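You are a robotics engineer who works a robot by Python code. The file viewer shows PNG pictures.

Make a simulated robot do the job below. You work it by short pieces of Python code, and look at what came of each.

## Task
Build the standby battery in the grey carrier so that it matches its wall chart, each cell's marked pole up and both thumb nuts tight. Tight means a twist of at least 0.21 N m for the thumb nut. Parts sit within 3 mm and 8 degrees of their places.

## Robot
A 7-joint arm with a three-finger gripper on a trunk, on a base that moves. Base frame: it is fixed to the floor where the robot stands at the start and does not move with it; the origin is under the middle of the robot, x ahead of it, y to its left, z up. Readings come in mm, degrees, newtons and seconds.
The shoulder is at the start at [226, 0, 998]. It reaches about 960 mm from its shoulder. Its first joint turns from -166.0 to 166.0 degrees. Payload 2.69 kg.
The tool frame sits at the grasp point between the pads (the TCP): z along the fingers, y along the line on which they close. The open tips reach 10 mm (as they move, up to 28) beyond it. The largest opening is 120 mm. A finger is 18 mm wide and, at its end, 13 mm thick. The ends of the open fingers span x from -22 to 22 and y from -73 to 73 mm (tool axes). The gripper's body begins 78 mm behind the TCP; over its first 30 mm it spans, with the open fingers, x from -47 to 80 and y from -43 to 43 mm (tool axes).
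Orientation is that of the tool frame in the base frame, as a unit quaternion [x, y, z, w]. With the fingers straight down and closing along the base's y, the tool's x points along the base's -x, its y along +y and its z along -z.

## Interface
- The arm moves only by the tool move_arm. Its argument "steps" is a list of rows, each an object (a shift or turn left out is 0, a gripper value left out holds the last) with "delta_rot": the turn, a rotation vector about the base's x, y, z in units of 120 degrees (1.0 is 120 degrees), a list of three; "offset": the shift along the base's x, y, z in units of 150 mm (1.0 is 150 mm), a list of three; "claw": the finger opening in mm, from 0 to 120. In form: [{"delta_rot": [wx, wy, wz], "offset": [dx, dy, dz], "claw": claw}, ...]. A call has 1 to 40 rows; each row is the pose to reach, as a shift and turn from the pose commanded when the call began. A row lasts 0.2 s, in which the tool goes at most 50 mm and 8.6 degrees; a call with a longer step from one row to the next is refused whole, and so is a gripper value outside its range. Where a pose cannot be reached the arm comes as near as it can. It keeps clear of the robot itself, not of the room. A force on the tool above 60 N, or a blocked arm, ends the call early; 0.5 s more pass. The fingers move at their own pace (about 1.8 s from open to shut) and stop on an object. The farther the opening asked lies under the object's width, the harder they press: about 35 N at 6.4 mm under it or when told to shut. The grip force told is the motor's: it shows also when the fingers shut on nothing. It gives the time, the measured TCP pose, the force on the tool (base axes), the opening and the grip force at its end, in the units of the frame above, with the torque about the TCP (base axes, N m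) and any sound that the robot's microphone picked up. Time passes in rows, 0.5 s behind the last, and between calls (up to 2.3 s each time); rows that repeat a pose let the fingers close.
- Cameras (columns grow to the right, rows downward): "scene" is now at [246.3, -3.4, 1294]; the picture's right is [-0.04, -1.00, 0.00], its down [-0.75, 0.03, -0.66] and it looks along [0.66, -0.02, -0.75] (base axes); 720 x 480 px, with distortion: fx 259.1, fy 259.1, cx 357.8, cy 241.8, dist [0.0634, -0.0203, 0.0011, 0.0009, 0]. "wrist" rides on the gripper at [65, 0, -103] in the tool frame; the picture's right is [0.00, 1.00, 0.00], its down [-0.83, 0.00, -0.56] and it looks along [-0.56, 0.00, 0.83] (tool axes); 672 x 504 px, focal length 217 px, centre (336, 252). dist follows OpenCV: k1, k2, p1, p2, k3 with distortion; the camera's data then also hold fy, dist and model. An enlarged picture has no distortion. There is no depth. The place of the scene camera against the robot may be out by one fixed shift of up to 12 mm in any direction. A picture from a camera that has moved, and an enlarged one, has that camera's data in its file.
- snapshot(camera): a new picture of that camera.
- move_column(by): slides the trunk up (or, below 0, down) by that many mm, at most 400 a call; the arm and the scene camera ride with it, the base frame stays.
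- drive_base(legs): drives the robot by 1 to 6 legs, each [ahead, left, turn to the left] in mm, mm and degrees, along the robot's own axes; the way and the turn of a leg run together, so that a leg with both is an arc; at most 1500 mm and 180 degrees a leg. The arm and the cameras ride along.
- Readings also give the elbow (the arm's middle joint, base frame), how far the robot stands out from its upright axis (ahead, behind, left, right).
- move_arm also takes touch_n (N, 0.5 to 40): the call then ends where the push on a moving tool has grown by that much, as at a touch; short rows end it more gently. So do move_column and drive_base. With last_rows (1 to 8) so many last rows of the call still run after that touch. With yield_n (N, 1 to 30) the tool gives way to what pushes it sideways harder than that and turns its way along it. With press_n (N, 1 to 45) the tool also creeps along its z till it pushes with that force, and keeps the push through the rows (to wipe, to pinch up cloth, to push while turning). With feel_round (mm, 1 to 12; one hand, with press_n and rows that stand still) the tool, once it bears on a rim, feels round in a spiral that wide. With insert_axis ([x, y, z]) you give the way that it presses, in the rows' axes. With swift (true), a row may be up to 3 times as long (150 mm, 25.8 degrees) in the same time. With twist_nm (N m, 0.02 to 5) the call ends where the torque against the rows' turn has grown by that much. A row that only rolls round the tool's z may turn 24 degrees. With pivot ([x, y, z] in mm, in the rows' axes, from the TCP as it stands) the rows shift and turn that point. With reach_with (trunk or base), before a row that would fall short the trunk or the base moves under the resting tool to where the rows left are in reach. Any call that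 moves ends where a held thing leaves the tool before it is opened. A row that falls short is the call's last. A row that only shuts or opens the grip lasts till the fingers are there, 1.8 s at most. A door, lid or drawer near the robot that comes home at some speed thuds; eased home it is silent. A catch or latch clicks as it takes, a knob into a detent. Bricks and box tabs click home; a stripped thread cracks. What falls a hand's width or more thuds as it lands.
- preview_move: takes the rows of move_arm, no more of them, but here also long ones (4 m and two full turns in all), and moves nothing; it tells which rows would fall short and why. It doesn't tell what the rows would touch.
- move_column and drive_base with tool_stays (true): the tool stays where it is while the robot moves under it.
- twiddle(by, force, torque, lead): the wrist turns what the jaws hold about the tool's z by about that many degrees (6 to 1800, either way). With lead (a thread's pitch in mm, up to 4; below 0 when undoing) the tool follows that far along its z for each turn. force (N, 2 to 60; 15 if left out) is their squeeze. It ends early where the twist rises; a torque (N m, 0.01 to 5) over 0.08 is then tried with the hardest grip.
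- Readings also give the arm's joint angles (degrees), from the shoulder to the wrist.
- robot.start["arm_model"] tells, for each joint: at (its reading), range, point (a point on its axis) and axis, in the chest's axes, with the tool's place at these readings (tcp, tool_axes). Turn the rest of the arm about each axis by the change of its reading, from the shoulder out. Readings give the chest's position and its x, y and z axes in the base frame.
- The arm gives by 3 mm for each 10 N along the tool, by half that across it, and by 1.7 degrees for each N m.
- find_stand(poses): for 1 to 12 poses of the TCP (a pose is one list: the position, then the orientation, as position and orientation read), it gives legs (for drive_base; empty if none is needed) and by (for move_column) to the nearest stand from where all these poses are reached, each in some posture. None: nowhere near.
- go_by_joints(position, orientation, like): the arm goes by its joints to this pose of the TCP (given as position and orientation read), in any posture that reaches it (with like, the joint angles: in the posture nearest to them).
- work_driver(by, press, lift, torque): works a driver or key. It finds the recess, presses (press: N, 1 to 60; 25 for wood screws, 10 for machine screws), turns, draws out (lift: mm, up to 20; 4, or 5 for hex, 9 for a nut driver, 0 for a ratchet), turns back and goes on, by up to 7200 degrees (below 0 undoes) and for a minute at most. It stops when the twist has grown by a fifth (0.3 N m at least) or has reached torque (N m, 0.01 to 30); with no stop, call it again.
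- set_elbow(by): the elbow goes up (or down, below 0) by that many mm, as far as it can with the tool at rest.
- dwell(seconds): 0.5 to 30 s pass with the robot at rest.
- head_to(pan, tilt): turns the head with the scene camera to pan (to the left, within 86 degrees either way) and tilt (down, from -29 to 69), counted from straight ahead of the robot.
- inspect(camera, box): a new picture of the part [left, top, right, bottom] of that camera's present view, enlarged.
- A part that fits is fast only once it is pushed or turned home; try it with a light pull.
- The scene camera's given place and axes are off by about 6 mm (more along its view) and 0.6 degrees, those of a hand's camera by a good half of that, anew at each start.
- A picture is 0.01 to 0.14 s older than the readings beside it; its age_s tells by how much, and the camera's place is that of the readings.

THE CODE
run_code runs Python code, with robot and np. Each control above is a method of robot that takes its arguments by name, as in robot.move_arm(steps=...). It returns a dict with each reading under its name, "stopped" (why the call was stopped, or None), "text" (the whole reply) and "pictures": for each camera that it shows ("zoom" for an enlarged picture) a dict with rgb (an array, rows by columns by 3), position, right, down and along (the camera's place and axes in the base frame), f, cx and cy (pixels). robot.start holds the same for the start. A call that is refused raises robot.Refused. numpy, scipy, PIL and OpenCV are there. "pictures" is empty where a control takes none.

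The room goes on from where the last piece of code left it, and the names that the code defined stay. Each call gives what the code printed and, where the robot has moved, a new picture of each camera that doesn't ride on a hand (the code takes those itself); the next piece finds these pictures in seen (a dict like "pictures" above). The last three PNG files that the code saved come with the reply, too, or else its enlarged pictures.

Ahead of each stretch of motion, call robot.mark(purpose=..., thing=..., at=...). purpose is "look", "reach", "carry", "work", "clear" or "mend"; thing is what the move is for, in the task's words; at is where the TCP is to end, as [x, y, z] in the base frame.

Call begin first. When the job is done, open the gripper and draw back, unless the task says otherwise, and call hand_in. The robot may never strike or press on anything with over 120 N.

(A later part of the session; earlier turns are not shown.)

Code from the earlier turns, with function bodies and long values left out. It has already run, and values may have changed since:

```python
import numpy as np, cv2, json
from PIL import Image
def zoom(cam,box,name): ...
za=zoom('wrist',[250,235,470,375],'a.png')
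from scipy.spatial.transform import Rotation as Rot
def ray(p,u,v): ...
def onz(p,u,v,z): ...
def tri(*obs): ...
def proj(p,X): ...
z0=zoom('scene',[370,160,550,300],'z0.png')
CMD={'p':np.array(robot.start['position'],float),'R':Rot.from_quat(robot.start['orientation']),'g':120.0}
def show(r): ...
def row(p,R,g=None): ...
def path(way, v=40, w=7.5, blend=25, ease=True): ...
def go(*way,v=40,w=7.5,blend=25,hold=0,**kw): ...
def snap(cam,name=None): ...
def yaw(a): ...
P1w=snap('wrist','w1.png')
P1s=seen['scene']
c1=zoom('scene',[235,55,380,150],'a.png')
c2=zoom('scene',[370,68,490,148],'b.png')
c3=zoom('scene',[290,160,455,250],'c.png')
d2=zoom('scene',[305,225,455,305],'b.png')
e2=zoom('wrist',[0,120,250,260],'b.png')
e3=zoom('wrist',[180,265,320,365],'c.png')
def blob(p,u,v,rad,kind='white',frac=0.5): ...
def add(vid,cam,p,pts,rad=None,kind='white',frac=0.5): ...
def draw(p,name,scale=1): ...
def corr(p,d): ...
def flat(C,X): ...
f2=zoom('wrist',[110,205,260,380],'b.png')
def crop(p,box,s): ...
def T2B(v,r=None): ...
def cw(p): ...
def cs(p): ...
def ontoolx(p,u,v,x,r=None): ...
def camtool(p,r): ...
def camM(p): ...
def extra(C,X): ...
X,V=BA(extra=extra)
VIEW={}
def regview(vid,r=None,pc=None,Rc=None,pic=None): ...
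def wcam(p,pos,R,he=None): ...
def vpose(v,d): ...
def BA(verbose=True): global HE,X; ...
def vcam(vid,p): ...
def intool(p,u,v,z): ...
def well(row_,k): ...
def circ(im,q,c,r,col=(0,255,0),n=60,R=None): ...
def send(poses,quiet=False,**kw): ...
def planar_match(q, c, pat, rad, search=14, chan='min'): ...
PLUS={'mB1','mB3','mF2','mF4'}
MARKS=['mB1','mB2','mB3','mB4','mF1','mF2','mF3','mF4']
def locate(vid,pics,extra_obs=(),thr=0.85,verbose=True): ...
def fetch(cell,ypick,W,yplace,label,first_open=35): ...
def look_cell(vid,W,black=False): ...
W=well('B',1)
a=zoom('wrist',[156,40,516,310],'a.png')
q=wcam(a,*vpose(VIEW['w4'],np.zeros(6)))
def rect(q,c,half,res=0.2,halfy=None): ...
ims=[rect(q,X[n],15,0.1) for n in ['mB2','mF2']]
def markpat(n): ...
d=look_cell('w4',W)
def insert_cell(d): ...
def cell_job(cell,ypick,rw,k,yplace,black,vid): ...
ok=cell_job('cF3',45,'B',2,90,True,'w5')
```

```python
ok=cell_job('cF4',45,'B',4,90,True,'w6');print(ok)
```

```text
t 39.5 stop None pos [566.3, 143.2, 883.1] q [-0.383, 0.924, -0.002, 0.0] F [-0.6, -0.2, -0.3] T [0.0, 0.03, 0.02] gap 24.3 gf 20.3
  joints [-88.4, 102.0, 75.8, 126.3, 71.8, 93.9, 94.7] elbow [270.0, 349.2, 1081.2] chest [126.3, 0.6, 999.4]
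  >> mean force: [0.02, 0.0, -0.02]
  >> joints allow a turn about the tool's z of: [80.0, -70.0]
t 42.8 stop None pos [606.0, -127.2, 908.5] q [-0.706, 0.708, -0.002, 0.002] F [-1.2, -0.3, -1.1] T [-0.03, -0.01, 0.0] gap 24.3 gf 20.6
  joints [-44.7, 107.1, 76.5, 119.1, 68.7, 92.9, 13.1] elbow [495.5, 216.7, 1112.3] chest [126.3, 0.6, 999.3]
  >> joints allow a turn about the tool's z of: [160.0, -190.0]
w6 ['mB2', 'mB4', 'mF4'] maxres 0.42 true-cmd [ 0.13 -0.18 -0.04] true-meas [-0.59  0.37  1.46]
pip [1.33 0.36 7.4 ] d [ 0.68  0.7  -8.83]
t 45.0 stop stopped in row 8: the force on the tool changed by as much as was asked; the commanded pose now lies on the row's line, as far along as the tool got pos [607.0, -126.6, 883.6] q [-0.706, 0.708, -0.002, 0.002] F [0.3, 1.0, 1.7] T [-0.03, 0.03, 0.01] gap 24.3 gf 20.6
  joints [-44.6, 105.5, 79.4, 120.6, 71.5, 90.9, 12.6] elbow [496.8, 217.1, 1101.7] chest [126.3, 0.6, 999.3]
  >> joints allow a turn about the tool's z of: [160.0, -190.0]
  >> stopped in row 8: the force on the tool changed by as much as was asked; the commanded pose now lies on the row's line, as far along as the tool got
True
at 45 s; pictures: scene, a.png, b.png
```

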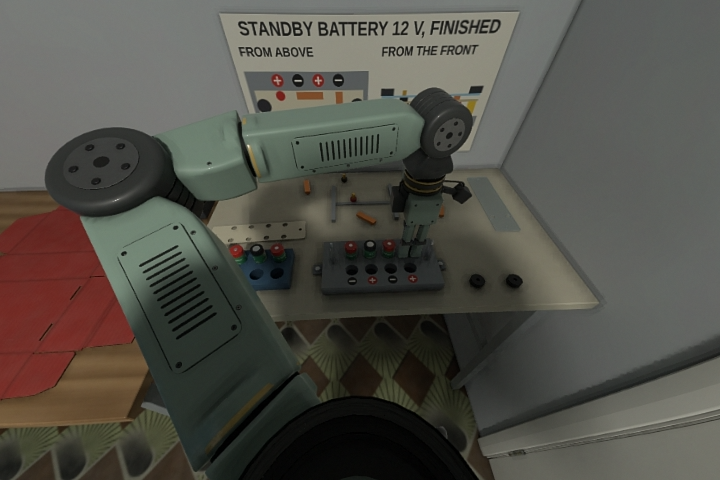

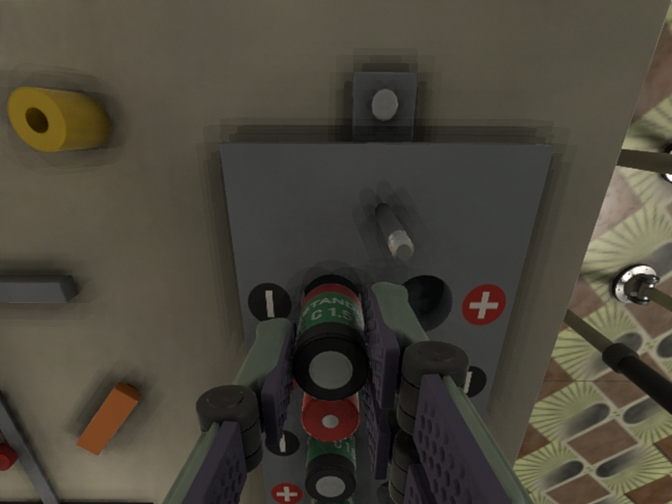

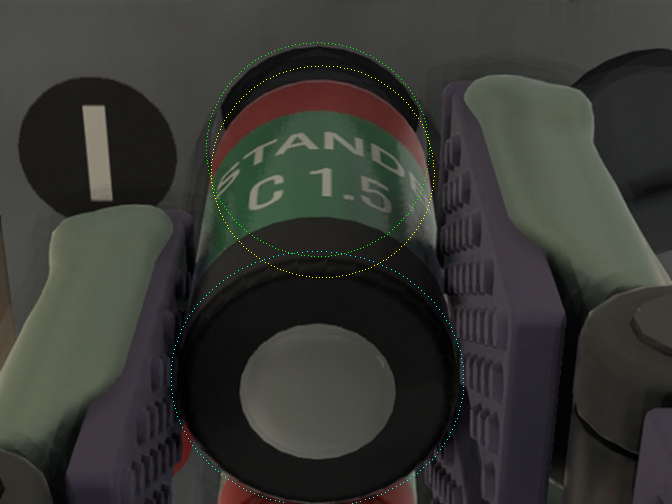

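```python
def look_cell(vid,W,black=False):
    regview(vid)
    a=zoom('wrist',[156,40,516,310],'a.png')
    v=locate(vid,[a])
    b=zoom('wrist',[286,180,386,255],'b.png')
    q0=wcam(b,np.zeros(3),Rot.identity());u,w_=proj(q0,[0,0,7.4])
    uv=blob(b,u,w_,100 if black else 55,frac=0.5 if black else 0.3)
    o,dd=ray(q0,*uv);pip=o+dd*(-0.3-o[0])/dd[0]
    cb=v['p']+v['R'].apply(pip+[0,0,50]);d=W-cb
    print('pip',pip.round(2),'d',d.round(2))
    im=b['rgb'].copy();q=vcam(vid,b);circ(im,q,W,13.6,n=200);circ(im,q,cb+[0,0,1],12.5,(255,255,0),n=200);circ(im,q,v['p']+v['R'].apply(pip+[0,0,1]),13,(0,255,255),n=200)
    Image.fromarray(im).save('b.png')
    PICS[vid]=a
    return d
PICS={}
ok=cell_job('cB4',90,'F',4,50,False,'w7');print(ok)
```

```text
t 50.1 stop None pos [607.0, 143.2, 882.1] q [-0.706, 0.708, -0.003, 0.002] F [0.5, -1.2, -0.2] T [0.01, -0.02, 0.01] gap 24.8 gf 26.6
  joints [-82.2, 100.5, 77.2, 119.9, 74.6, 95.3, 50.6] elbow [305.2, 345.9, 1076.7] chest [126.3, 0.6, 999.6]
  >> mean force: [0.31, 0.04, -0.04]
  >> joints allow a turn about the tool's z of: [120.0, -100.0]
t 53.4 stop None pos [568.0, -127.1, 910.0] q [-0.424, 0.906, -0.001, -0.002] F [0.3, -0.4, -0.7] T [0.01, 0.0, -0.01] gap 24.8 gf 27.0
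  joints [-47.4, 109.7, 75.1, 125.6, 65.4, 89.8, 49.0] elbow [480.2, 225.5, 1130.3] chest [126.2, 0.4, 1000.3]
  >> joints allow a turn about the tool's z of: [130.0, -220.0]
w7 ['mB2', 'mF1', 'mF2', 'mF4'] maxres 0.47 true-cmd [ 1.62 -0.92 -0.1 ] true-meas [-1.09 -0.47 -0.1 ]
pip [-0.3   0.32  7.83] d [-0.92 -0.2  -8.35]
t 55.7 stop stopped in row 8: the force on the tool changed by as much as was asked; the commanded pose now lies on the row's line, as far along as the tool got pos [566.1, -126.9, 881.0] q [-0.425, 0.905, -0.006, -0.001] F [1.3, -3.1, 0.9] T [-0.08, 0.0, 0.02] gap 24.8 gf 26.7
  joints [-47.7, 107.9, 78.2, 127.8, 68.8, 87.3, 48.2] elbow [482.6, 226.6, 1116.5] chest [126.2, 0.3, 1000.2]
  >> joints allow a turn about the tool's z of: [130.0, -220.0]
  >> stopped in row 8: the force on the tool changed by as much as was asked; the commanded pose now lies on the row's line, as far along as the tool got
True
at 56 s; pictures: scene, a.png, b.png
```

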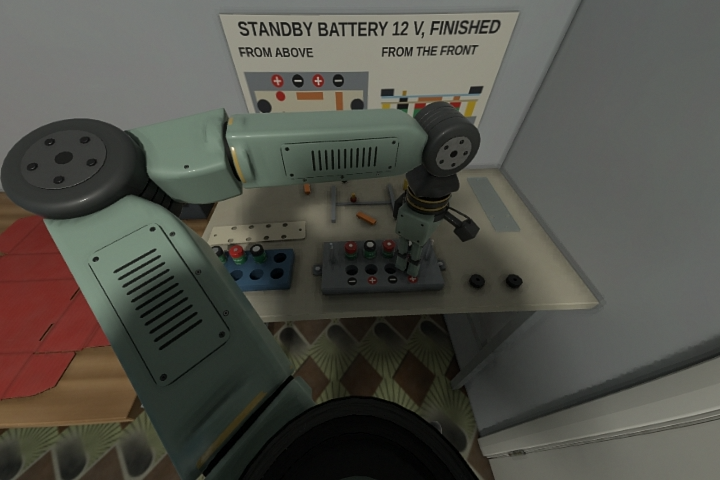

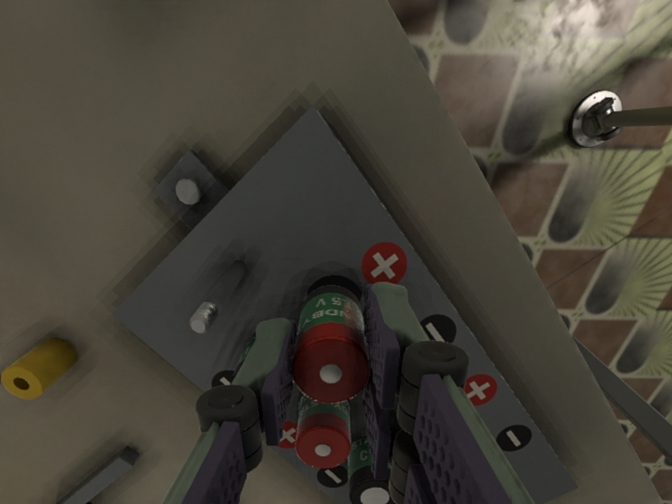

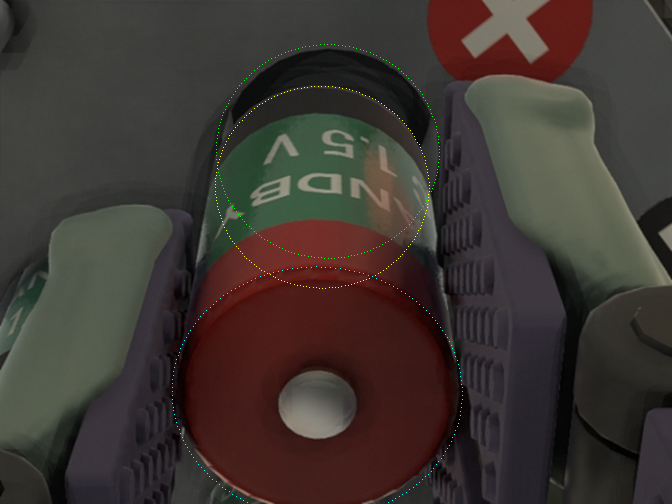

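```python
fetch.__defaults__=(32,)
ok=cell_job('cB3',90,'F',3,45,True,'w8');print(ok)
```

```text
t 60.8 stop None pos [607.0, 182.2, 884.0] q [0.707, -0.707, -0.002, -0.001] F [0.0, -0.2, 0.2] T [0.01, 0.0, -0.01] gap 25.0 gf 26.9
  joints [-85.3, 99.8, 77.7, 116.7, 75.8, 96.5, 56.8] elbow [290.1, 350.3, 1070.9] chest [127.0, -0.4, 1000.9]
  >> mean force: [-0.09, 0.11, 0.14]
  >> joints allow a turn about the tool's z of: [110.0, -110.0]
t 64.3 stop None pos [568.4, -87.8, 910.8] q [-0.381, 0.925, 0.0, 0.0] F [0.7, -0.4, -0.6] T [0.0, 0.01, 0.05] gap 25.0 gf 26.5
  joints [-54.0, 107.6, 72.9, 127.6, 65.8, 92.1, 58.6] elbow [453.8, 255.6, 1116.3] chest [127.1, -0.7, 999.0]
  >> joints allow a turn about the tool's z of: [120.0, -230.0]
w8 ['mB1', 'mF1', 'mF2', 'mF3', 'mF4'] maxres 0.68 true-cmd [ 1.49 -0.42  1.89] true-meas [-1.61  0.73  1.09]
pip [-0.3   0.35  9.51] d [-0.87 -0.88 -8.64]
t 66.5 stop stopped in row 8: the force on the tool changed by as much as was asked; the commanded pose now lies on the row's line, as far along as the tool got pos [566.1, -86.0, 882.3] q [-0.381, 0.925, 0.0, 0.001] F [0.7, 0.5, 0.3] T [-0.01, -0.02, 0.0] gap 25.0 gf 26.9
  joints [-53.8, 106.0, 76.5, 129.6, 69.2, 89.9, 57.6] elbow [458.2, 257.0, 1108.9] chest [127.1, -0.7, 998.9]
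  >> joints allow a turn about the tool's z of: [120.0, -230.0]
  >> stopped in row 8: the force on the tool changed by as much as was asked; the commanded pose now lies on the row's line, as far along as the tool got
True
at 66 s; pictures: scene, a.png, b.png
```

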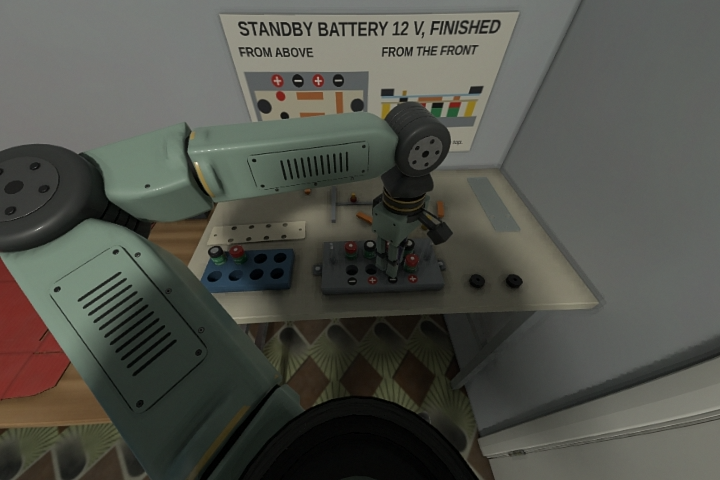

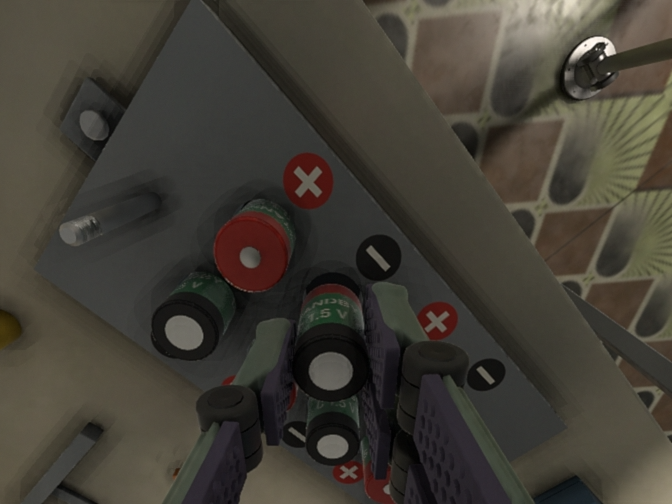

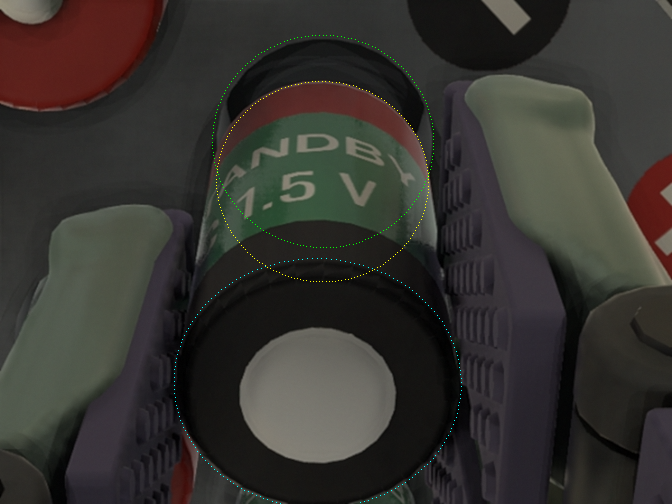

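```python
ok=cell_job('cB2',90,'F',2,45,False,'w9');print(ok)
```

```text
t 72.1 stop None pos [606.7, 222.6, 883.9] q [0.708, -0.706, 0.002, 0.0] F [0.3, 0.4, 0.6] T [0.02, 0.01, -0.02] gap 24.3 gf 21.0
  joints [-88.8, 102.5, 79.7, 113.0, 74.5, 94.2, 64.1] elbow [268.2, 348.9, 1078.7] chest [127.0, -0.0, 997.7]
  >> mean force: [-0.12, 0.01, -0.08]
  >> joints allow a turn about the tool's z of: [110.0, -90.0]
t 75.3 stop None pos [567.8, -45.1, 911.9] q [-0.382, 0.924, -0.002, -0.002] F [0.1, -0.5, -0.5] T [-0.02, 0.01, -0.02] gap 24.3 gf 20.6
  joints [-62.2, 109.4, 72.8, 128.8, 64.1, 90.4, 65.3] elbow [412.8, 278.4, 1128.2] chest [127.0, -0.0, 998.2]
  >> joints allow a turn about the tool's z of: [110.0, -240.0]
w9 ['mF2', 'mF3', 'mF4'] maxres 0.52 true-cmd [0.7  0.46 2.38] true-meas [-1.69 -1.1   0.48]
pip [-0.3   0.11 10.01] d [-0.15 -1.38 -8.65]
t 77.5 stop stopped in row 8: the force on the tool changed by as much as was asked; the commanded pose now lies on the row's line, as far along as the tool got pos [565.8, -47.2, 884.0] q [-0.383, 0.924, -0.001, -0.001] F [0.1, 0.6, 1.2] T [0.03, -0.04, 0.0] gap 24.3 gf 21.5
  joints [-61.8, 107.8, 76.4, 130.8, 67.6, 88.0, 64.2] elbow [419.2, 281.4, 1118.4] chest [126.9, -0.0, 998.1]
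  >> joints allow a turn about the tool's z of: [110.0, -240.0]
  >> stopped in row 8: the force on the tool changed by as much as was asked; the commanded pose now lies on the row's line, as far along as the tool got
True
at 78 s; pictures: scene, a.png, b.png
```

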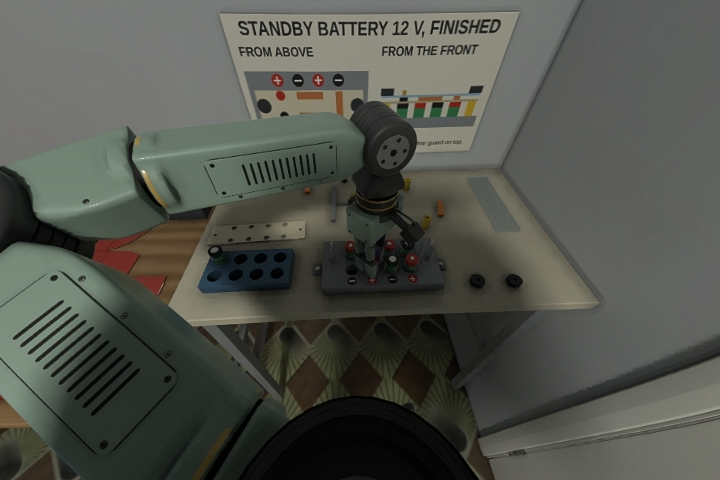

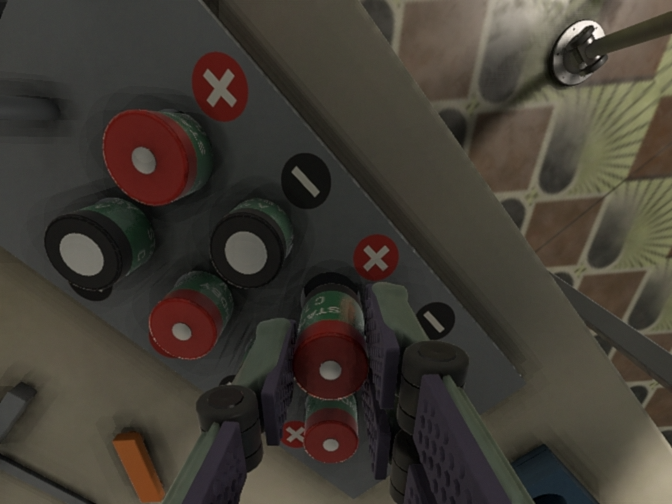

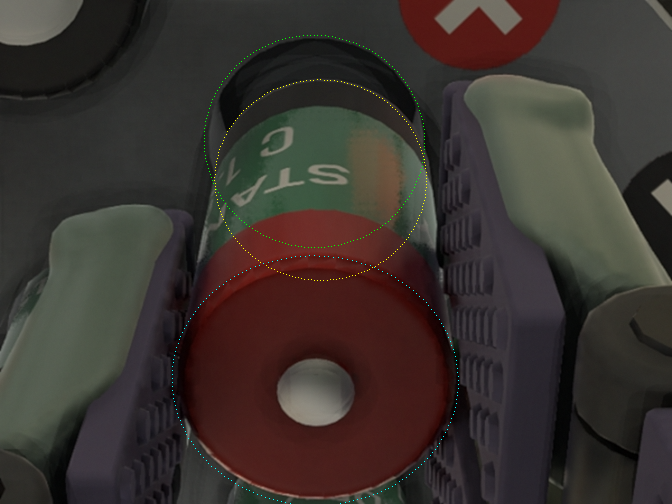

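```python
_go=go
SZ={}
def go(*a,**k):
    if not SZ:
        for n,b in {'left':[295,165,385,225],'right':[385,168,475,235],'guard':[450,168,540,240],'nuts':[455,255,545,305]}.items():
            SZ[n]=robot.inspect(camera='scene',box=b)['pictures']['zoom']
    return _go(*a,**k)
ok=cell_job('cB1',45,'F',1,45,True,'w10');print(ok)
go=_go
Image.fromarray(SZ['left']['rgb']).save('b.png');Image.fromarray(SZ['right']['rgb']).save('c.png')
```

```text
t 82.9 stop None pos [605.2, 262.4, 882.6] q [-0.382, 0.924, -0.001, 0.0] F [0.0, -0.2, 0.4] T [0.01, 0.0, 0.0] gap 25.1 gf 26.8
  joints [-90.6, 101.2, 79.9, 108.7, 76.0, 95.7, 115.2] elbow [255.5, 352.8, 1072.4] chest [127.0, -0.0, 997.2]
  >> mean force: [0.01, -0.07, -0.12]
  >> joints allow a turn about the tool's z of: [60.0, -110.0]
t 86.1 stop None pos [565.4, -5.0, 911.3] q [-0.382, 0.924, -0.001, 0.0] F [-0.7, -0.7, -0.7] T [0.01, 0.0, -0.02] gap 25.1 gf 26.2
  joints [-68.8, 108.5, 72.1, 129.4, 64.5, 91.2, 71.2] elbow [379.1, 304.4, 1122.9] chest [127.1, -0.0, 997.7]
  >> joints allow a turn about the tool's z of: [110.0, -50.0]
w10 ['mF1', 'mF2', 'mF3'] maxres 0.77 true-cmd [0.84 0.25 2.03] true-meas [ 0.76 -1.35  0.73]
pip [-0.3   0.42  7.8 ] d [ -0.18  -1.48 -10.49]
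t 88.3 stop stopped in row 8: the force on the tool changed by as much as was asked; the commanded pose now lies on the row's line, as far along as the tool got pos [566.9, -7.5, 883.4] q [-0.382, 0.924, -0.001, 0.0] F [0.5, -0.4, 1.0] T [0.01, 0.0, 0.01] gap 25.1 gf 26.5
  joints [-68.3, 107.0, 75.9, 131.4, 68.1, 88.9, 70.0] elbow [381.2, 304.8, 1111.4] chest [126.9, -0.0, 997.5]
  >> joints allow a turn about the tool's z of: [110.0, -70.0]
  >> stopped in row 8: the force on the tool changed by as much as was asked; the commanded pose now lies on the row's line, as far along as the tool got
True
at 88 s; pictures: scene, a.png, b.png, c.png
```

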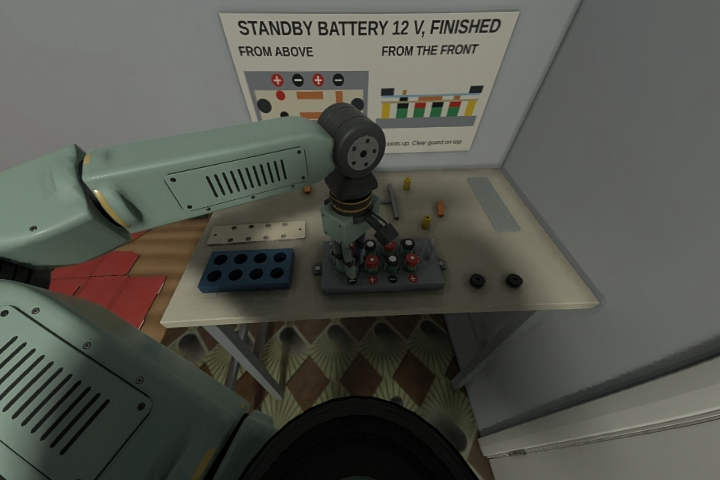

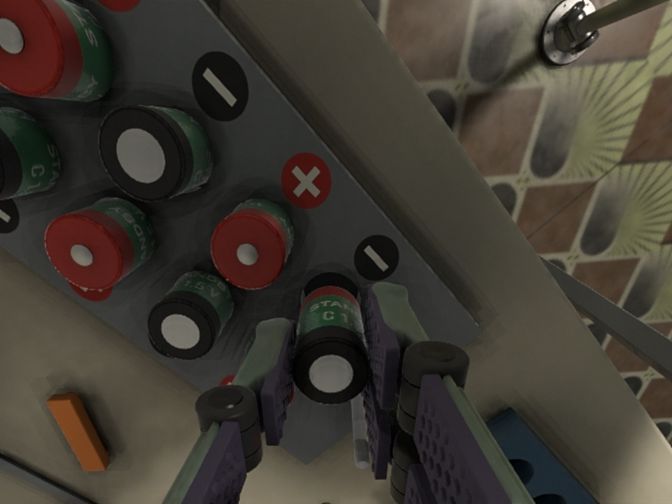

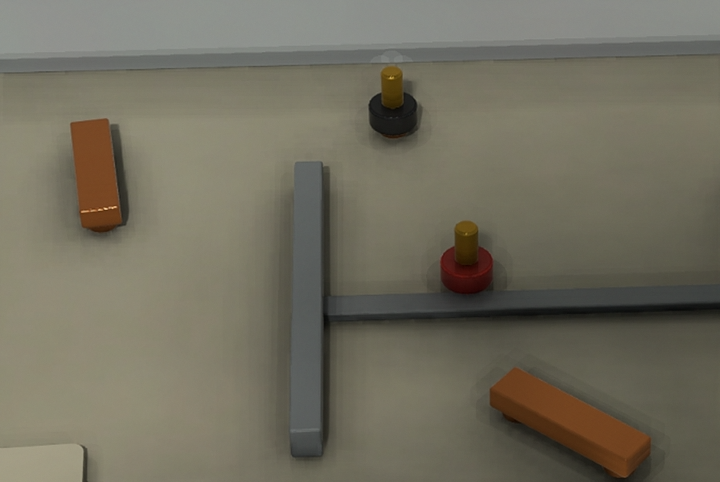

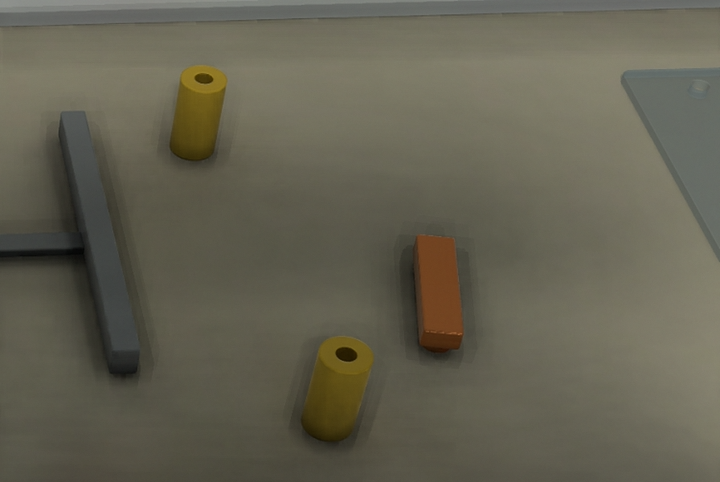

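```python
S=cs
print('sp1',tri((S(c3),601,294),(vcam('w0',za),320,310),(vcam('w6',PICS['w6']),37,120),(vcam('w7',PICS['w7']),21,383),(vcam('w1',e2),175,489)))
print('sp1 SZ',tri((S(SZ['right']),346,354),(vcam('w6',PICS['w6']),37,120)))
print('sp2',tri((S(c3),515,127),(vcam('w1',f2),186,396),(S(SZ['right']),204,78)))
print('red post top',tri((S(c3),277,190),(vcam('w1',e3),141,289),(vcam('w0',za),513,385)))
print('black post top',tri((S(c3),236,105),(vcam('w1',e3),267,431)))
print('link3 corner',tri((S(c3),61,132),(vcam('w1',e3),550,396)),tri((S(c3),80,131),(vcam('w1',e3),520,399)),tri((S(c3),66,181),(vcam('w1',e3),518,318)),tri((S(c3),86,180),(vcam('w1',e3),487,321)))
print('nuts',tri((S(z0),549,407),(vcam('w0',za),116,115)),tri((S(z0),426,408),(vcam('w0',za),229,118)))
print('guard',tri((S(z0),522,230),(vcam('w0',za),70,267)))
print('table corner',tri((S(P1s),162,321),(vcam('w1',P1w),469,102)))
# rectify the chart
def rectx(q,x,y0,y1,z0_,z1_,res):
    gz,gy=np.meshgrid(np.arange(z1_,z0_,-res),np.arange(y0,y1,-res),indexing='ij')
    P=np.stack([np.full_like(gy,x),gy,gz],-1)-q['position']
    z=P@q['along'];u=q['cx']+q['f']*(P@q['right'])/z;v=q['cy']+q['f']*(P@q['down'])/z
    return cv2.remap(q['rgb'],u.astype(np.float32),v.astype(np.float32),cv2.INTER_CUBIC)
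xw=955
for q,uv in ((c2,(0,80)),(c2,(719,400)),(c1,(0,60)),(c1,(719,420))):
    o,dd=ray(S(q),*uv);print((o+dd*(xw-o[0])/dd[0]).round())
Image.fromarray(rectx(S(c2),xw,-40,-360,930,1090,0.4)).save('a.png')
Image.fromarray(rectx(S(c1),xw,290,-50,910,1120,0.4)).save('b.png')
```

```text
Traceback (most recent call last):
  File "code30", line 3, in <module>
    print('sp1',tri((S(c3),601,294),(vcam('w0',za),320,310),(vcam('w6',PICS['w6']),37,120),(vcam('w7',PICS['w7']),21,383),(vcam('w1',e2),175,489)))
                                                                       ~~~~^^^^^^
KeyError: 'w6'
at 88 s; pictures: none, as the robot has not moved
```

```python
print('sp1',tri((S(c3),601,294),(vcam('w0',za),320,310),(vcam('w7',PICS['w7']),21,383),(vcam('w1',e2),175,489)))
print('sp1 SZ',tri((S(SZ['right']),346,354),(vcam('w7',PICS['w7']),21,383)))
print('sp2',tri((S(c3),515,127),(vcam('w1',f2),186,396),(S(SZ['right']),204,78)))
print('red post top',tri((S(c3),277,190),(vcam('w1',e3),141,289),(vcam('w0',za),513,385)))
print('black post top',tri((S(c3),236,105),(vcam('w1',e3),267,431)))
print('link3 corner',tri((S(c3),61,132),(vcam('w1',e3),550,396)),tri((S(c3),80,131),(vcam('w1',e3),520,399)),tri((S(c3),66,181),(vcam('w1',e3),518,318)),tri((S(c3),86,180),(vcam('w1',e3),487,321)))
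print('nuts',tri((S(z0),549,407),(vcam('w0',za),116,115)),tri((S(z0),426,408),(vcam('w0',za),229,118)))
print('guard',tri((S(z0),522,230),(vcam('w0',za),70,267)))
print('table corner',tri((S(P1s),162,321),(vcam('w1',P1w),469,102)))
def rectx(q,x,y0,y1,z0_,z1_,res):
    gz,gy=np.meshgrid(np.arange(z1_,z0_,-res),np.arange(y0,y1,-res),indexing='ij')
    P=np.stack([np.full_like(gy,x),gy,gz],-1)-q['position']
    z=P@q['along'];u=q['cx']+q['f']*(P@q['right'])/z;v=q['cy']+q['f']*(P@q['down'])/z
    return cv2.remap(q['rgb'],u.astype(np.float32),v.astype(np.float32),cv2.INTER_CUBIC)
xw=955
for q,uv in ((c2,(0,80)),(c2,(719,400)),(c1,(0,60)),(c1,(719,420))):
    o,dd=ray(S(q),*uv);print((o+dd*(xw-o[0])/dd[0]).round())
Image.fromarray(rectx(S(c2),xw,-60,-380,930,1110,0.4)).save('a.png')
Image.fromarray(rectx(S(c1),xw,290,-70,910,1130,0.4)).save('b.png')
```

```text
sp1 (array([ 703.6, -193.9,  851.8]), [0.4, 0.1, 0.6, 0.5])
sp1 SZ (array([ 703.4, -194. ,  851.3]), [0.2, 0.2])
sp2 (array([ 860. , -174.8,  852.1]), [0.2, 0.4, 0.2])
red post top (array([813. , -21.4, 843.9]), [0.3, 0.1, 0.3])
black post top (array([904.8,   2. , 843.7]), [0.2, 0.2])
link3 corner (array([900.5, 118.7, 829.5]), [0.1, 0.1]) (array([900.3, 106.1, 830.5]), [0.4, 0.4]) (array([847.8, 111.2, 829.4]), [0.1, 0.1]) (array([848.9,  98.7, 829.5]), [0.6, 0.6])
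nuts (array([ 534.5, -332. ,  834.4]), [0.0, 0.0]) (array([ 538. , -260.1,  832.9]), [0.4, 0.4])
guard (array([ 688.9, -388. ,  824.1]), [0.0, 0.0])
table corner (array([488.5, 338.4, 820.6]), [1.0, 1.0])
[ 955.  -69. 1061.]
[ 955. -412.  923.]
[ 955.  235. 1095.]
[ 955. -103.  917.]
at 88 s; pictures: a.png, b.png
```

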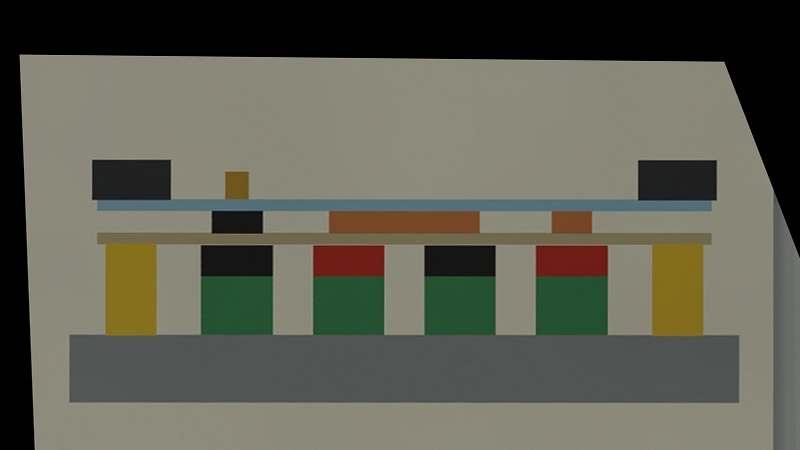

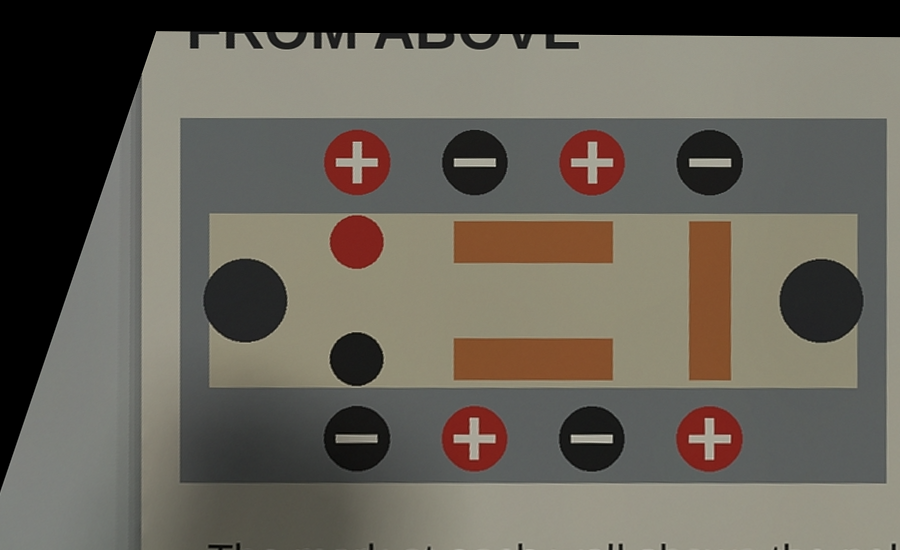

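```python
ZT=819.7
CEN=np.mean([X[n] for n in MARKS],0);print(CEN)
RODR=np.array([585.7,-165.3,902.8]);RODL=np.array([586.05,30.45,902.8])
BIAS=np.array([0.9,-0.2,1.0])
def release(gap,thing,ztop=950):
    p=CMD['p'].copy()
    robot.mark(purpose='clear',thing=thing,at=[p[0],p[1],ztop])
    return send([(p,CMD['R'],gap)],quiet=True)
def descend(ps,t,R,g,v=12):
    CM=dict(CMD);CMD.update(p=ps[-1][0],R=ps[-1][1],g=g);ps2=path([(t,R,g)],v=v,ease=False);CMD.update(CM);return ps+ps2
def fetch_spacer(c,yp,rod,label,g0):
    release(g0,'part just set');p=CMD['p'].copy();R=CMD['R']
    t=np.array([c[0],c[1],862])-BIAS
    robot.mark(purpose='reach',thing=label,at=[c[0],c[1],862])
    ps=path([(p+[0,0,35],R,g0),(np.r_[p[:2],955],R,32),(np.r_[t[:2],945],yaw(yp),32),(np.r_[t[:2],888],yaw(yp),32)],v=38,blend=22)
    ps=descend(ps,t,yaw(yp),32)
    r=send(ps+[(t,yaw(yp),32),(t,yaw(yp),11)])
    if r['stopped'] or not(14<r['finger_gap']<19) or np.linalg.norm(r['force'])>8: return r
    robot.mark(purpose='carry',thing=label,at=[rod[0],rod[1],886])
    w_=rod[:2]-BIAS[:2]
    return go((np.r_[t[:2],900],yaw(yp)),(np.r_[t[:2],968],yaw(yp)),(np.r_[w_,975],yaw(yp)),(np.r_[w_,953],yaw(yp)),v=30,blend=30,hold=1)
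r=fetch_spacer([703.5,-194],110,RODR,'yellow spacer for the right rod',32)
regview('w11');a=zoom('wrist',[156,100,516,370],'a.png');PICS['w11']=a
v=locate('w11',[a])
b=zoom('wrist',[286,180,386,255],'b.png')
```

```text
[585.92746126 -67.44320179 843.72670476]
t 94.0 stop None pos [703.5, -192.4, 859.1] q [0.819, -0.574, 0.0, 0.001] F [-0.3, -0.3, 0.3] T [-0.02, 0.01, 0.01] gap 16.7 gf 25.8
  joints [-28.5, 106.2, 89.5, 98.5, 73.9, 88.0, 0.3] elbow [547.4, 132.9, 1100.1] chest [126.3, -1.0, 997.6]
  >> mean force: [-0.04, 0.13, 0.01]
  >> joints allow a turn about the tool's z of: [170.0, -180.0]
t 96.5 stop None pos [583.9, -163.1, 952.1] q [0.819, -0.574, 0.0, 0.001] F [-0.3, 0.4, -0.1] T [-0.04, 0.02, 0.01] gap 16.7 gf 26.7
  joints [-39.4, 110.6, 71.9, 116.8, 63.4, 95.7, -12.1] elbow [505.8, 187.8, 1136.1] chest [125.8, -0.2, 1000.0]
  >> joints allow a turn about the tool's z of: [190.0, -160.0]
w11 ['mB2', 'mB3', 'mB4', 'mF1', 'mF2'] maxres 0.47 true-cmd [-0.6   0.72  0.21] true-meas [ 0.3  -1.28  1.11]
at 96 s; pictures: scene, a.png, b.png
```

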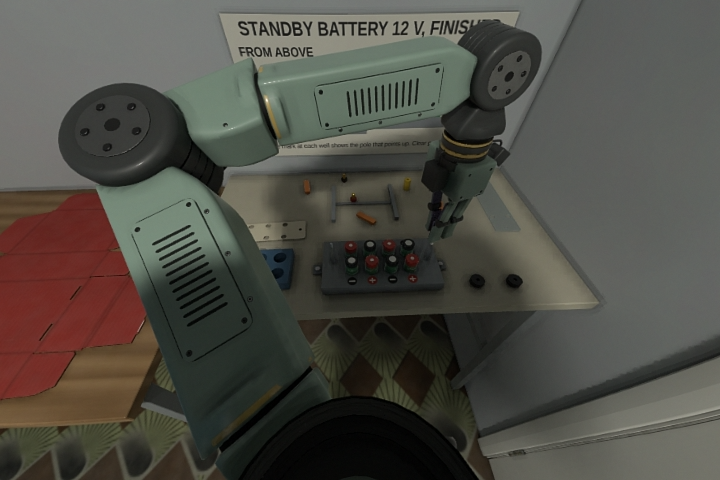

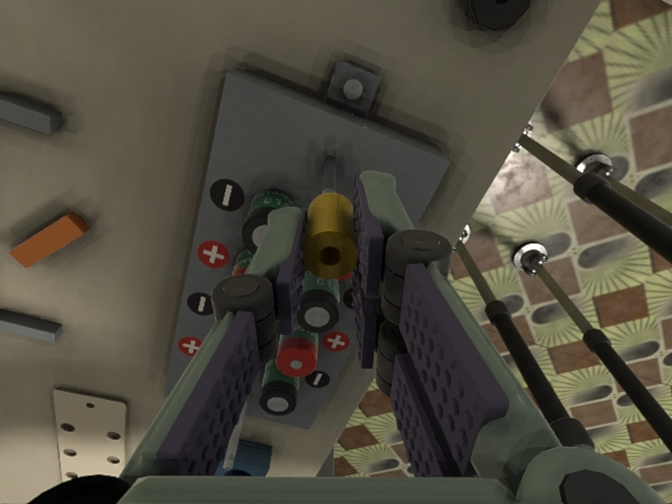

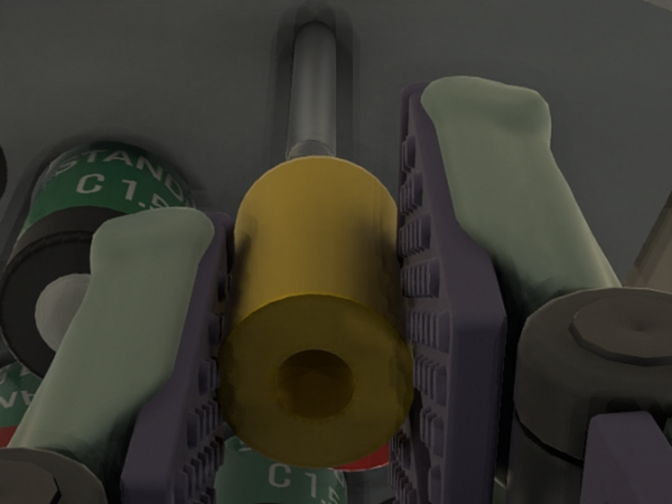

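```python
def spacer_fit(vid,b,uv,rod):
    v=VIEW[vid];q0=wcam(b,np.zeros(3),Rot.identity())
    o,dd=ray(q0,*uv);top=o+dd*(-0.3-o[0])/dd[0]
    cb=v['p']+v['R'].apply(top+[0,0,32.6]);d=rod-cb
    print('top in tool',top.round(2),'d',d.round(2))
    im=b['rgb'].copy();q=vcam(vid,b)
    circ(im,q0,top,9,(0,255,255),n=150);circ(im,q0,top,3.5,(0,255,255),n=60);circ(im,q0,top+[0,0,32.6],9,(255,0,255),n=150)
    for z in (843.7,870,890,902.8): circ(im,q,[rod[0],rod[1],z],3,(0,255,0),n=50)
    Image.fromarray(im).save('b.png');return d
d=spacer_fit('w11',b,(316,382),RODR)
```

```text
top in tool [-0.3   0.22 11.89] d [ 1.85 -1.11 -5.92]
at 96 s; pictures: b.png
```

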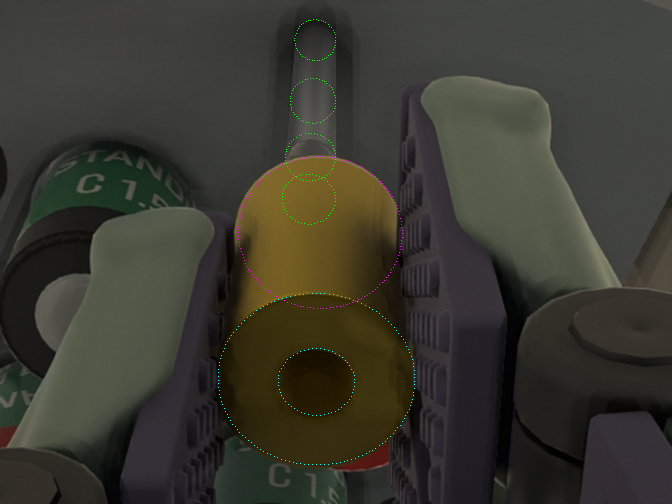

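```python
sz=zoom('scene',[405,205,465,265],'c.png')
q=cs(sz);im=sz['rgb'].copy();v=VIEW['w11']
for z in (843.7,902.8): circ(im,q,[RODR[0],RODR[1],z],3,(0,255,0),n=30)
circ(im,q,v['p']+v['R'].apply([-0.3,0.2,11.9+32.6]),9,(255,0,255),n=50)
circ(im,q,v['p']+v['R'].apply([1.9,0.2,8+32.6]),9,(0,255,255),n=50)
Image.fromarray(cv2.resize(im[100:400,150:550],None,fx=2,fy=2,interpolation=cv2.INTER_CUBIC)).save('a.png')
print(sz['position'],sz['along'],d2['position'],d2['along'])
```

```text
[ 246.2   -3.4 1295.2] [ 0.6639 -0.0245 -0.7474] [ 246.2   -3.4 1294.4] [ 0.6639 -0.0245 -0.7474]
at 96 s; pictures: c.png, a.png
```

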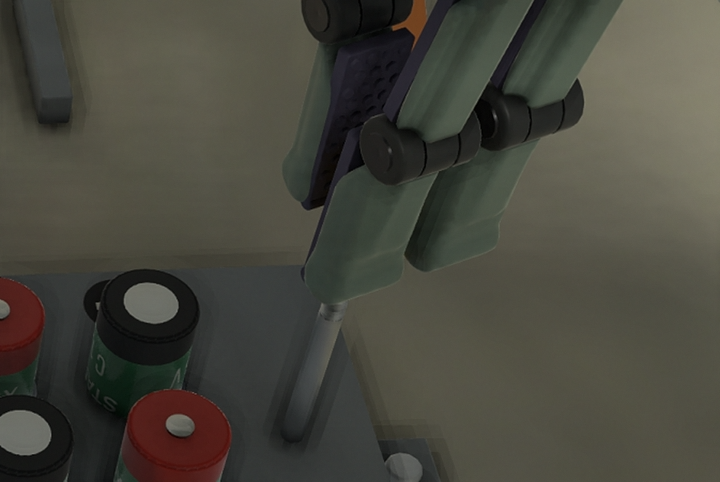

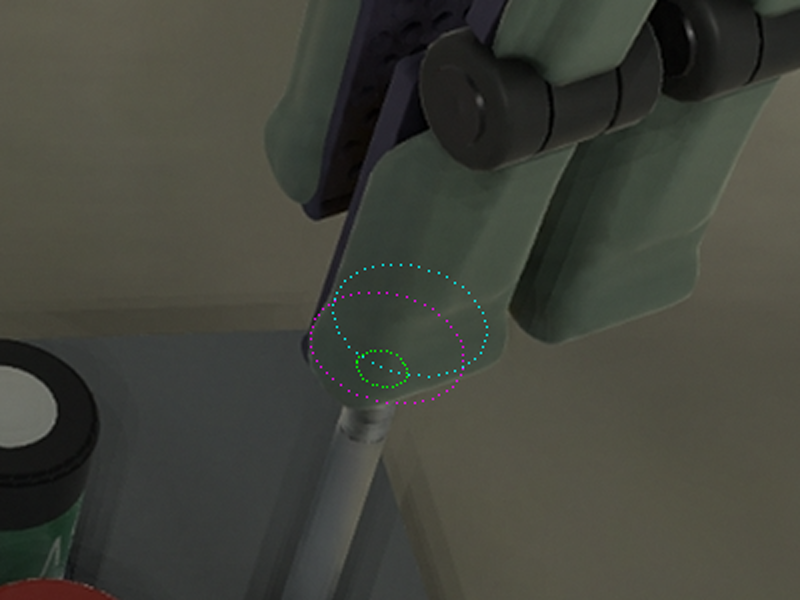

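```python
v=VIEW['w11'];cb=v['p']+v['R'].apply([0.6,0.2,10.3+32.6]);d=RODR-cb;print(d)
def lower(d,zend,touch=5,step=4.5,first=2):
    p=CMD['p']+[d[0],d[1],0];R=CMD['R']
    ps=[(p+[0,0,-first],R)]+[(np.r_[p[:2],z],R) for z in np.arange(p[2]-first-step,zend-step+0.01,-step)]
    return send(ps,touch_n=touch)
r=lower(d,880)
b=zoom('wrist',[256,150,416,270],'b.png')
```

```text
[ 1.52113682 -0.2740766  -7.50859485]
t 98.3 stop stopped in row 7: the force on the tool changed by as much as was asked; the commanded pose now lies on the row's line, as far along as the tool got pos [587.7, -165.6, 932.6] q [0.819, -0.574, -0.001, 0.001] F [-3.1, 1.0, 0.7] T [0.04, 0.08, 0.02] gap 16.7 gf 26.1
  joints [-39.2, 109.3, 74.2, 117.9, 65.4, 94.1, -12.3] elbow [509.3, 187.0, 1128.3] chest [125.7, -0.1, 1000.0]
  >> joints allow a turn about the tool's z of: [190.0, -160.0]
  >> stopped in row 7: the force on the tool changed by as much as was asked; the commanded pose now lies on the row's line, as far along as the tool got
at 98 s; pictures: scene, b.png
```

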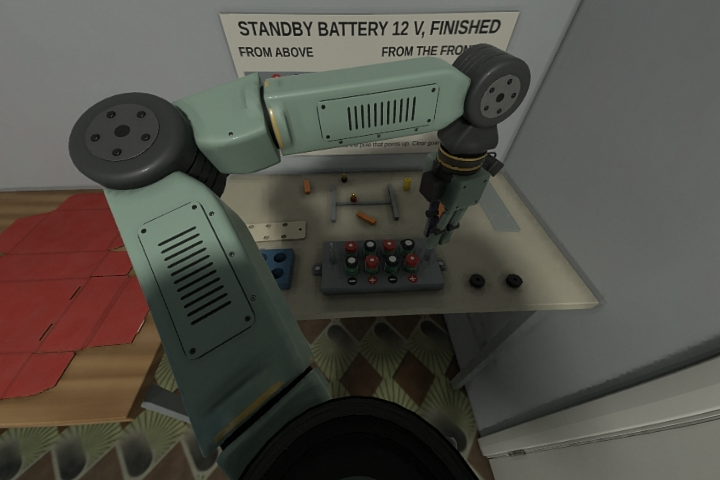

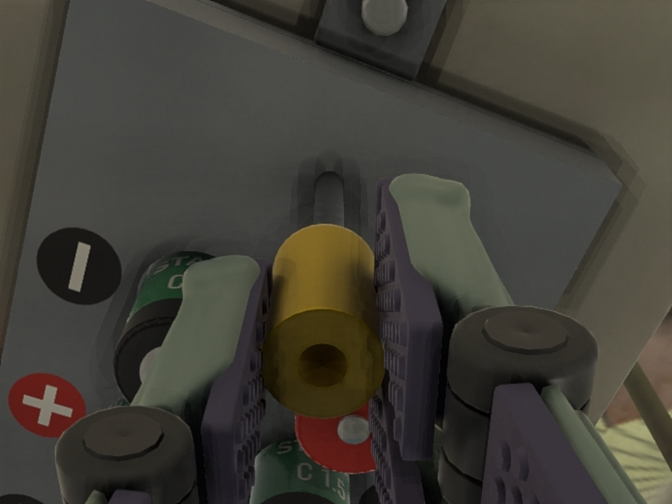

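```python
r=lower([-0.9,0.25],880,touch=7,first=1.5)
b=zoom('wrist',[256,150,416,270],'b.png')
```

```text
t 99.4 stop stopped in row 3: the force on the tool changed by as much as was asked; the commanded pose now lies on the row's line, as far along as the tool got pos [587.4, -165.7, 932.5] q [0.819, -0.574, 0.0, 0.001] F [0.7, 0.2, 0.8] T [0.04, 0.04, 0.0] gap 16.7 gf 26.6
  joints [-39.2, 109.4, 74.2, 118.1, 65.5, 93.9, -12.5] elbow [506.4, 186.7, 1129.9] chest [125.8, -0.2, 999.9]
  >> joints allow a turn about the tool's z of: [190.0, -160.0]
  >> stopped in row 3: the force on the tool changed by as much as was asked; the commanded pose now lies on the row's line, as far along as the tool got
at 99 s; pictures: scene, b.png
```

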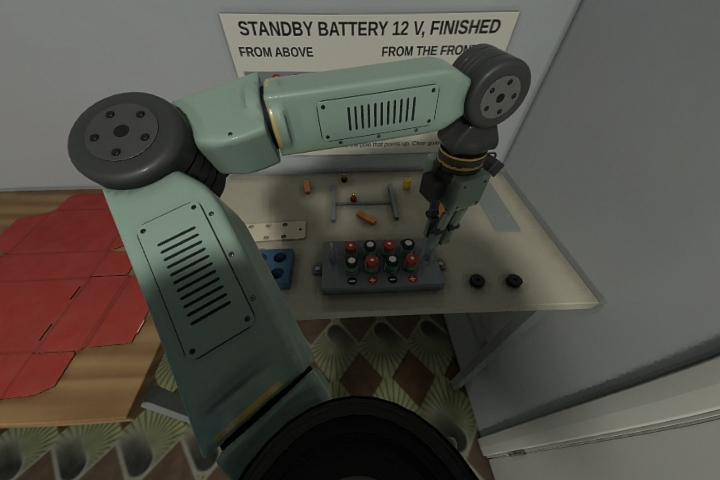

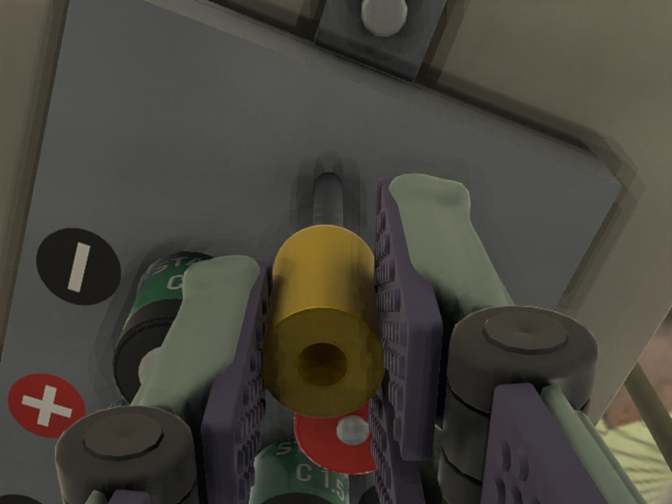

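```python
regview('w12');a=zoom('wrist',[156,100,516,370],'a.png');PICS['w12']=a
v=locate('w12',[a,b])
b=zoom('wrist',[286,180,386,255],'b.png')
d=spacer_fit('w12',b,(316,382),RODR)
for x,z in ((-0.3,11.9),(0.8,10),(1.9,8)): print(x,(RODR-v['p']-v['R'].apply([x,0.2,z+32.6])).round(2))
r=robot.dwell(seconds=0.5);show(r)
Image.fromarray(cv2.resize(PICS['w8']['rgb'][170:270,40:180],None,fx=5,fy=5,interpolation=cv2.INTER_CUBIC)).save('c.png')
```

```text
w12 ['mB2', 'mB3', 'mB4', 'mF1', 'mF2', 'mB4'] maxres 0.77 true-cmd [ 0.63 -0.13  0.81] true-meas [-1.35  0.45  0.81]
top in tool [-0.3   0.22 11.89] d [-0.02 -0.24 13.98]
-0.3 [-0.04 -0.24 13.99]
0.8 [-0.41  0.79 12.08]
1.9 [-0.79  1.82 10.08]
t 100.0 stop None pos [587.4, -165.7, 932.5] q [0.819, -0.574, 0.0, 0.001] F [-0.2, 0.9, 0.9] T [-0.03, -0.01, -0.02] gap 16.7 gf 26.0
  joints [-39.2, 109.4, 74.2, 118.1, 65.5, 93.9, -12.5] elbow [510.5, 187.4, 1129.0] chest [125.9, -0.2, 1000.0]
  >> mean force: [-0.04, 0.4, -0.08]
at 100 s; pictures: scene, a.png, b.png, c.png
```

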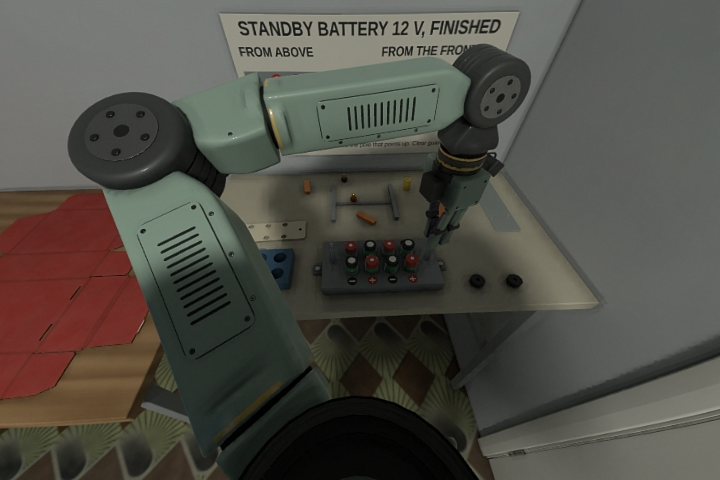

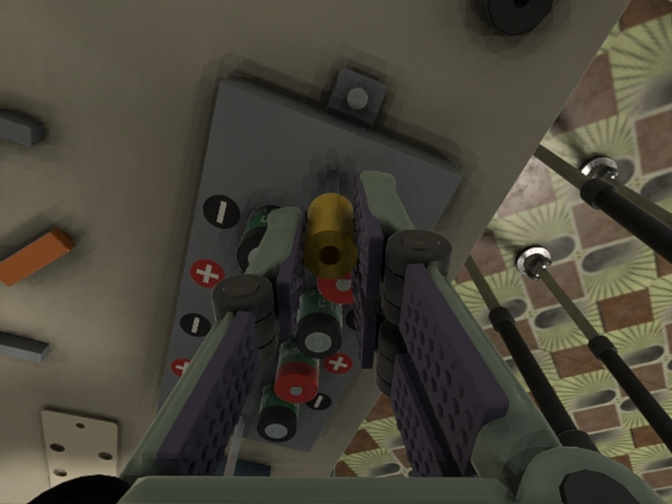

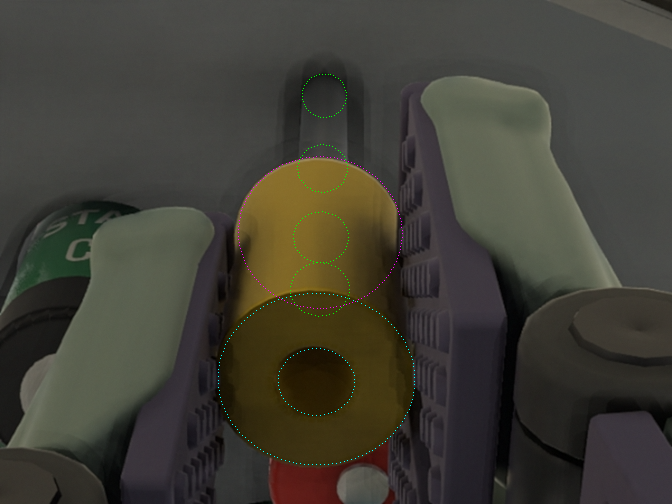

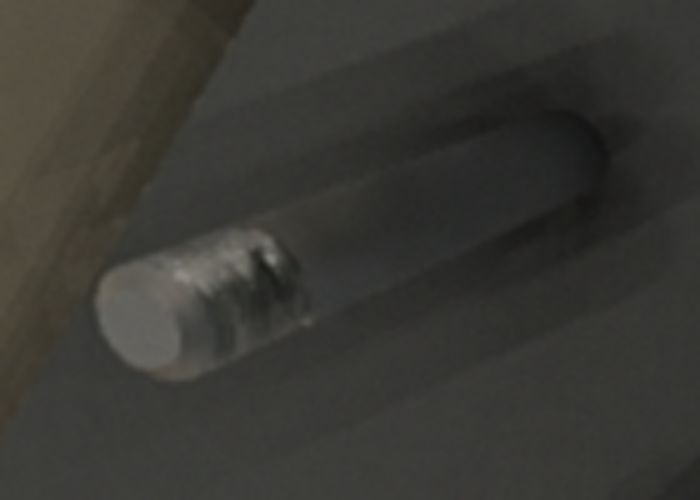

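```python
r=lower([-0.5,1.1],880,touch=7,first=0.3)
b=zoom('wrist',[256,150,416,270],'b.png')
```

```text
t 103.2 stop stopped in row 13: the force on the tool changed by as much as was asked; the commanded pose now lies on the row's line, as far along as the tool got pos [585.9, -163.5, 883.7] q [0.819, -0.574, 0.001, 0.001] F [0.6, -0.8, 2.4] T [-0.04, -0.03, 0.03] gap 16.7 gf 25.7
  joints [-39.4, 106.5, 79.5, 121.6, 70.6, 89.9, -13.7] elbow [515.4, 187.1, 1105.7] chest [125.9, -0.2, 999.9]
  >> joints allow a turn about the tool's z of: [190.0, -160.0]
  >> stopped in row 13: the force on the tool changed by as much as was asked; the commanded pose now lies on the row's line, as far along as the tool got
at 103 s; pictures: scene, b.png
```

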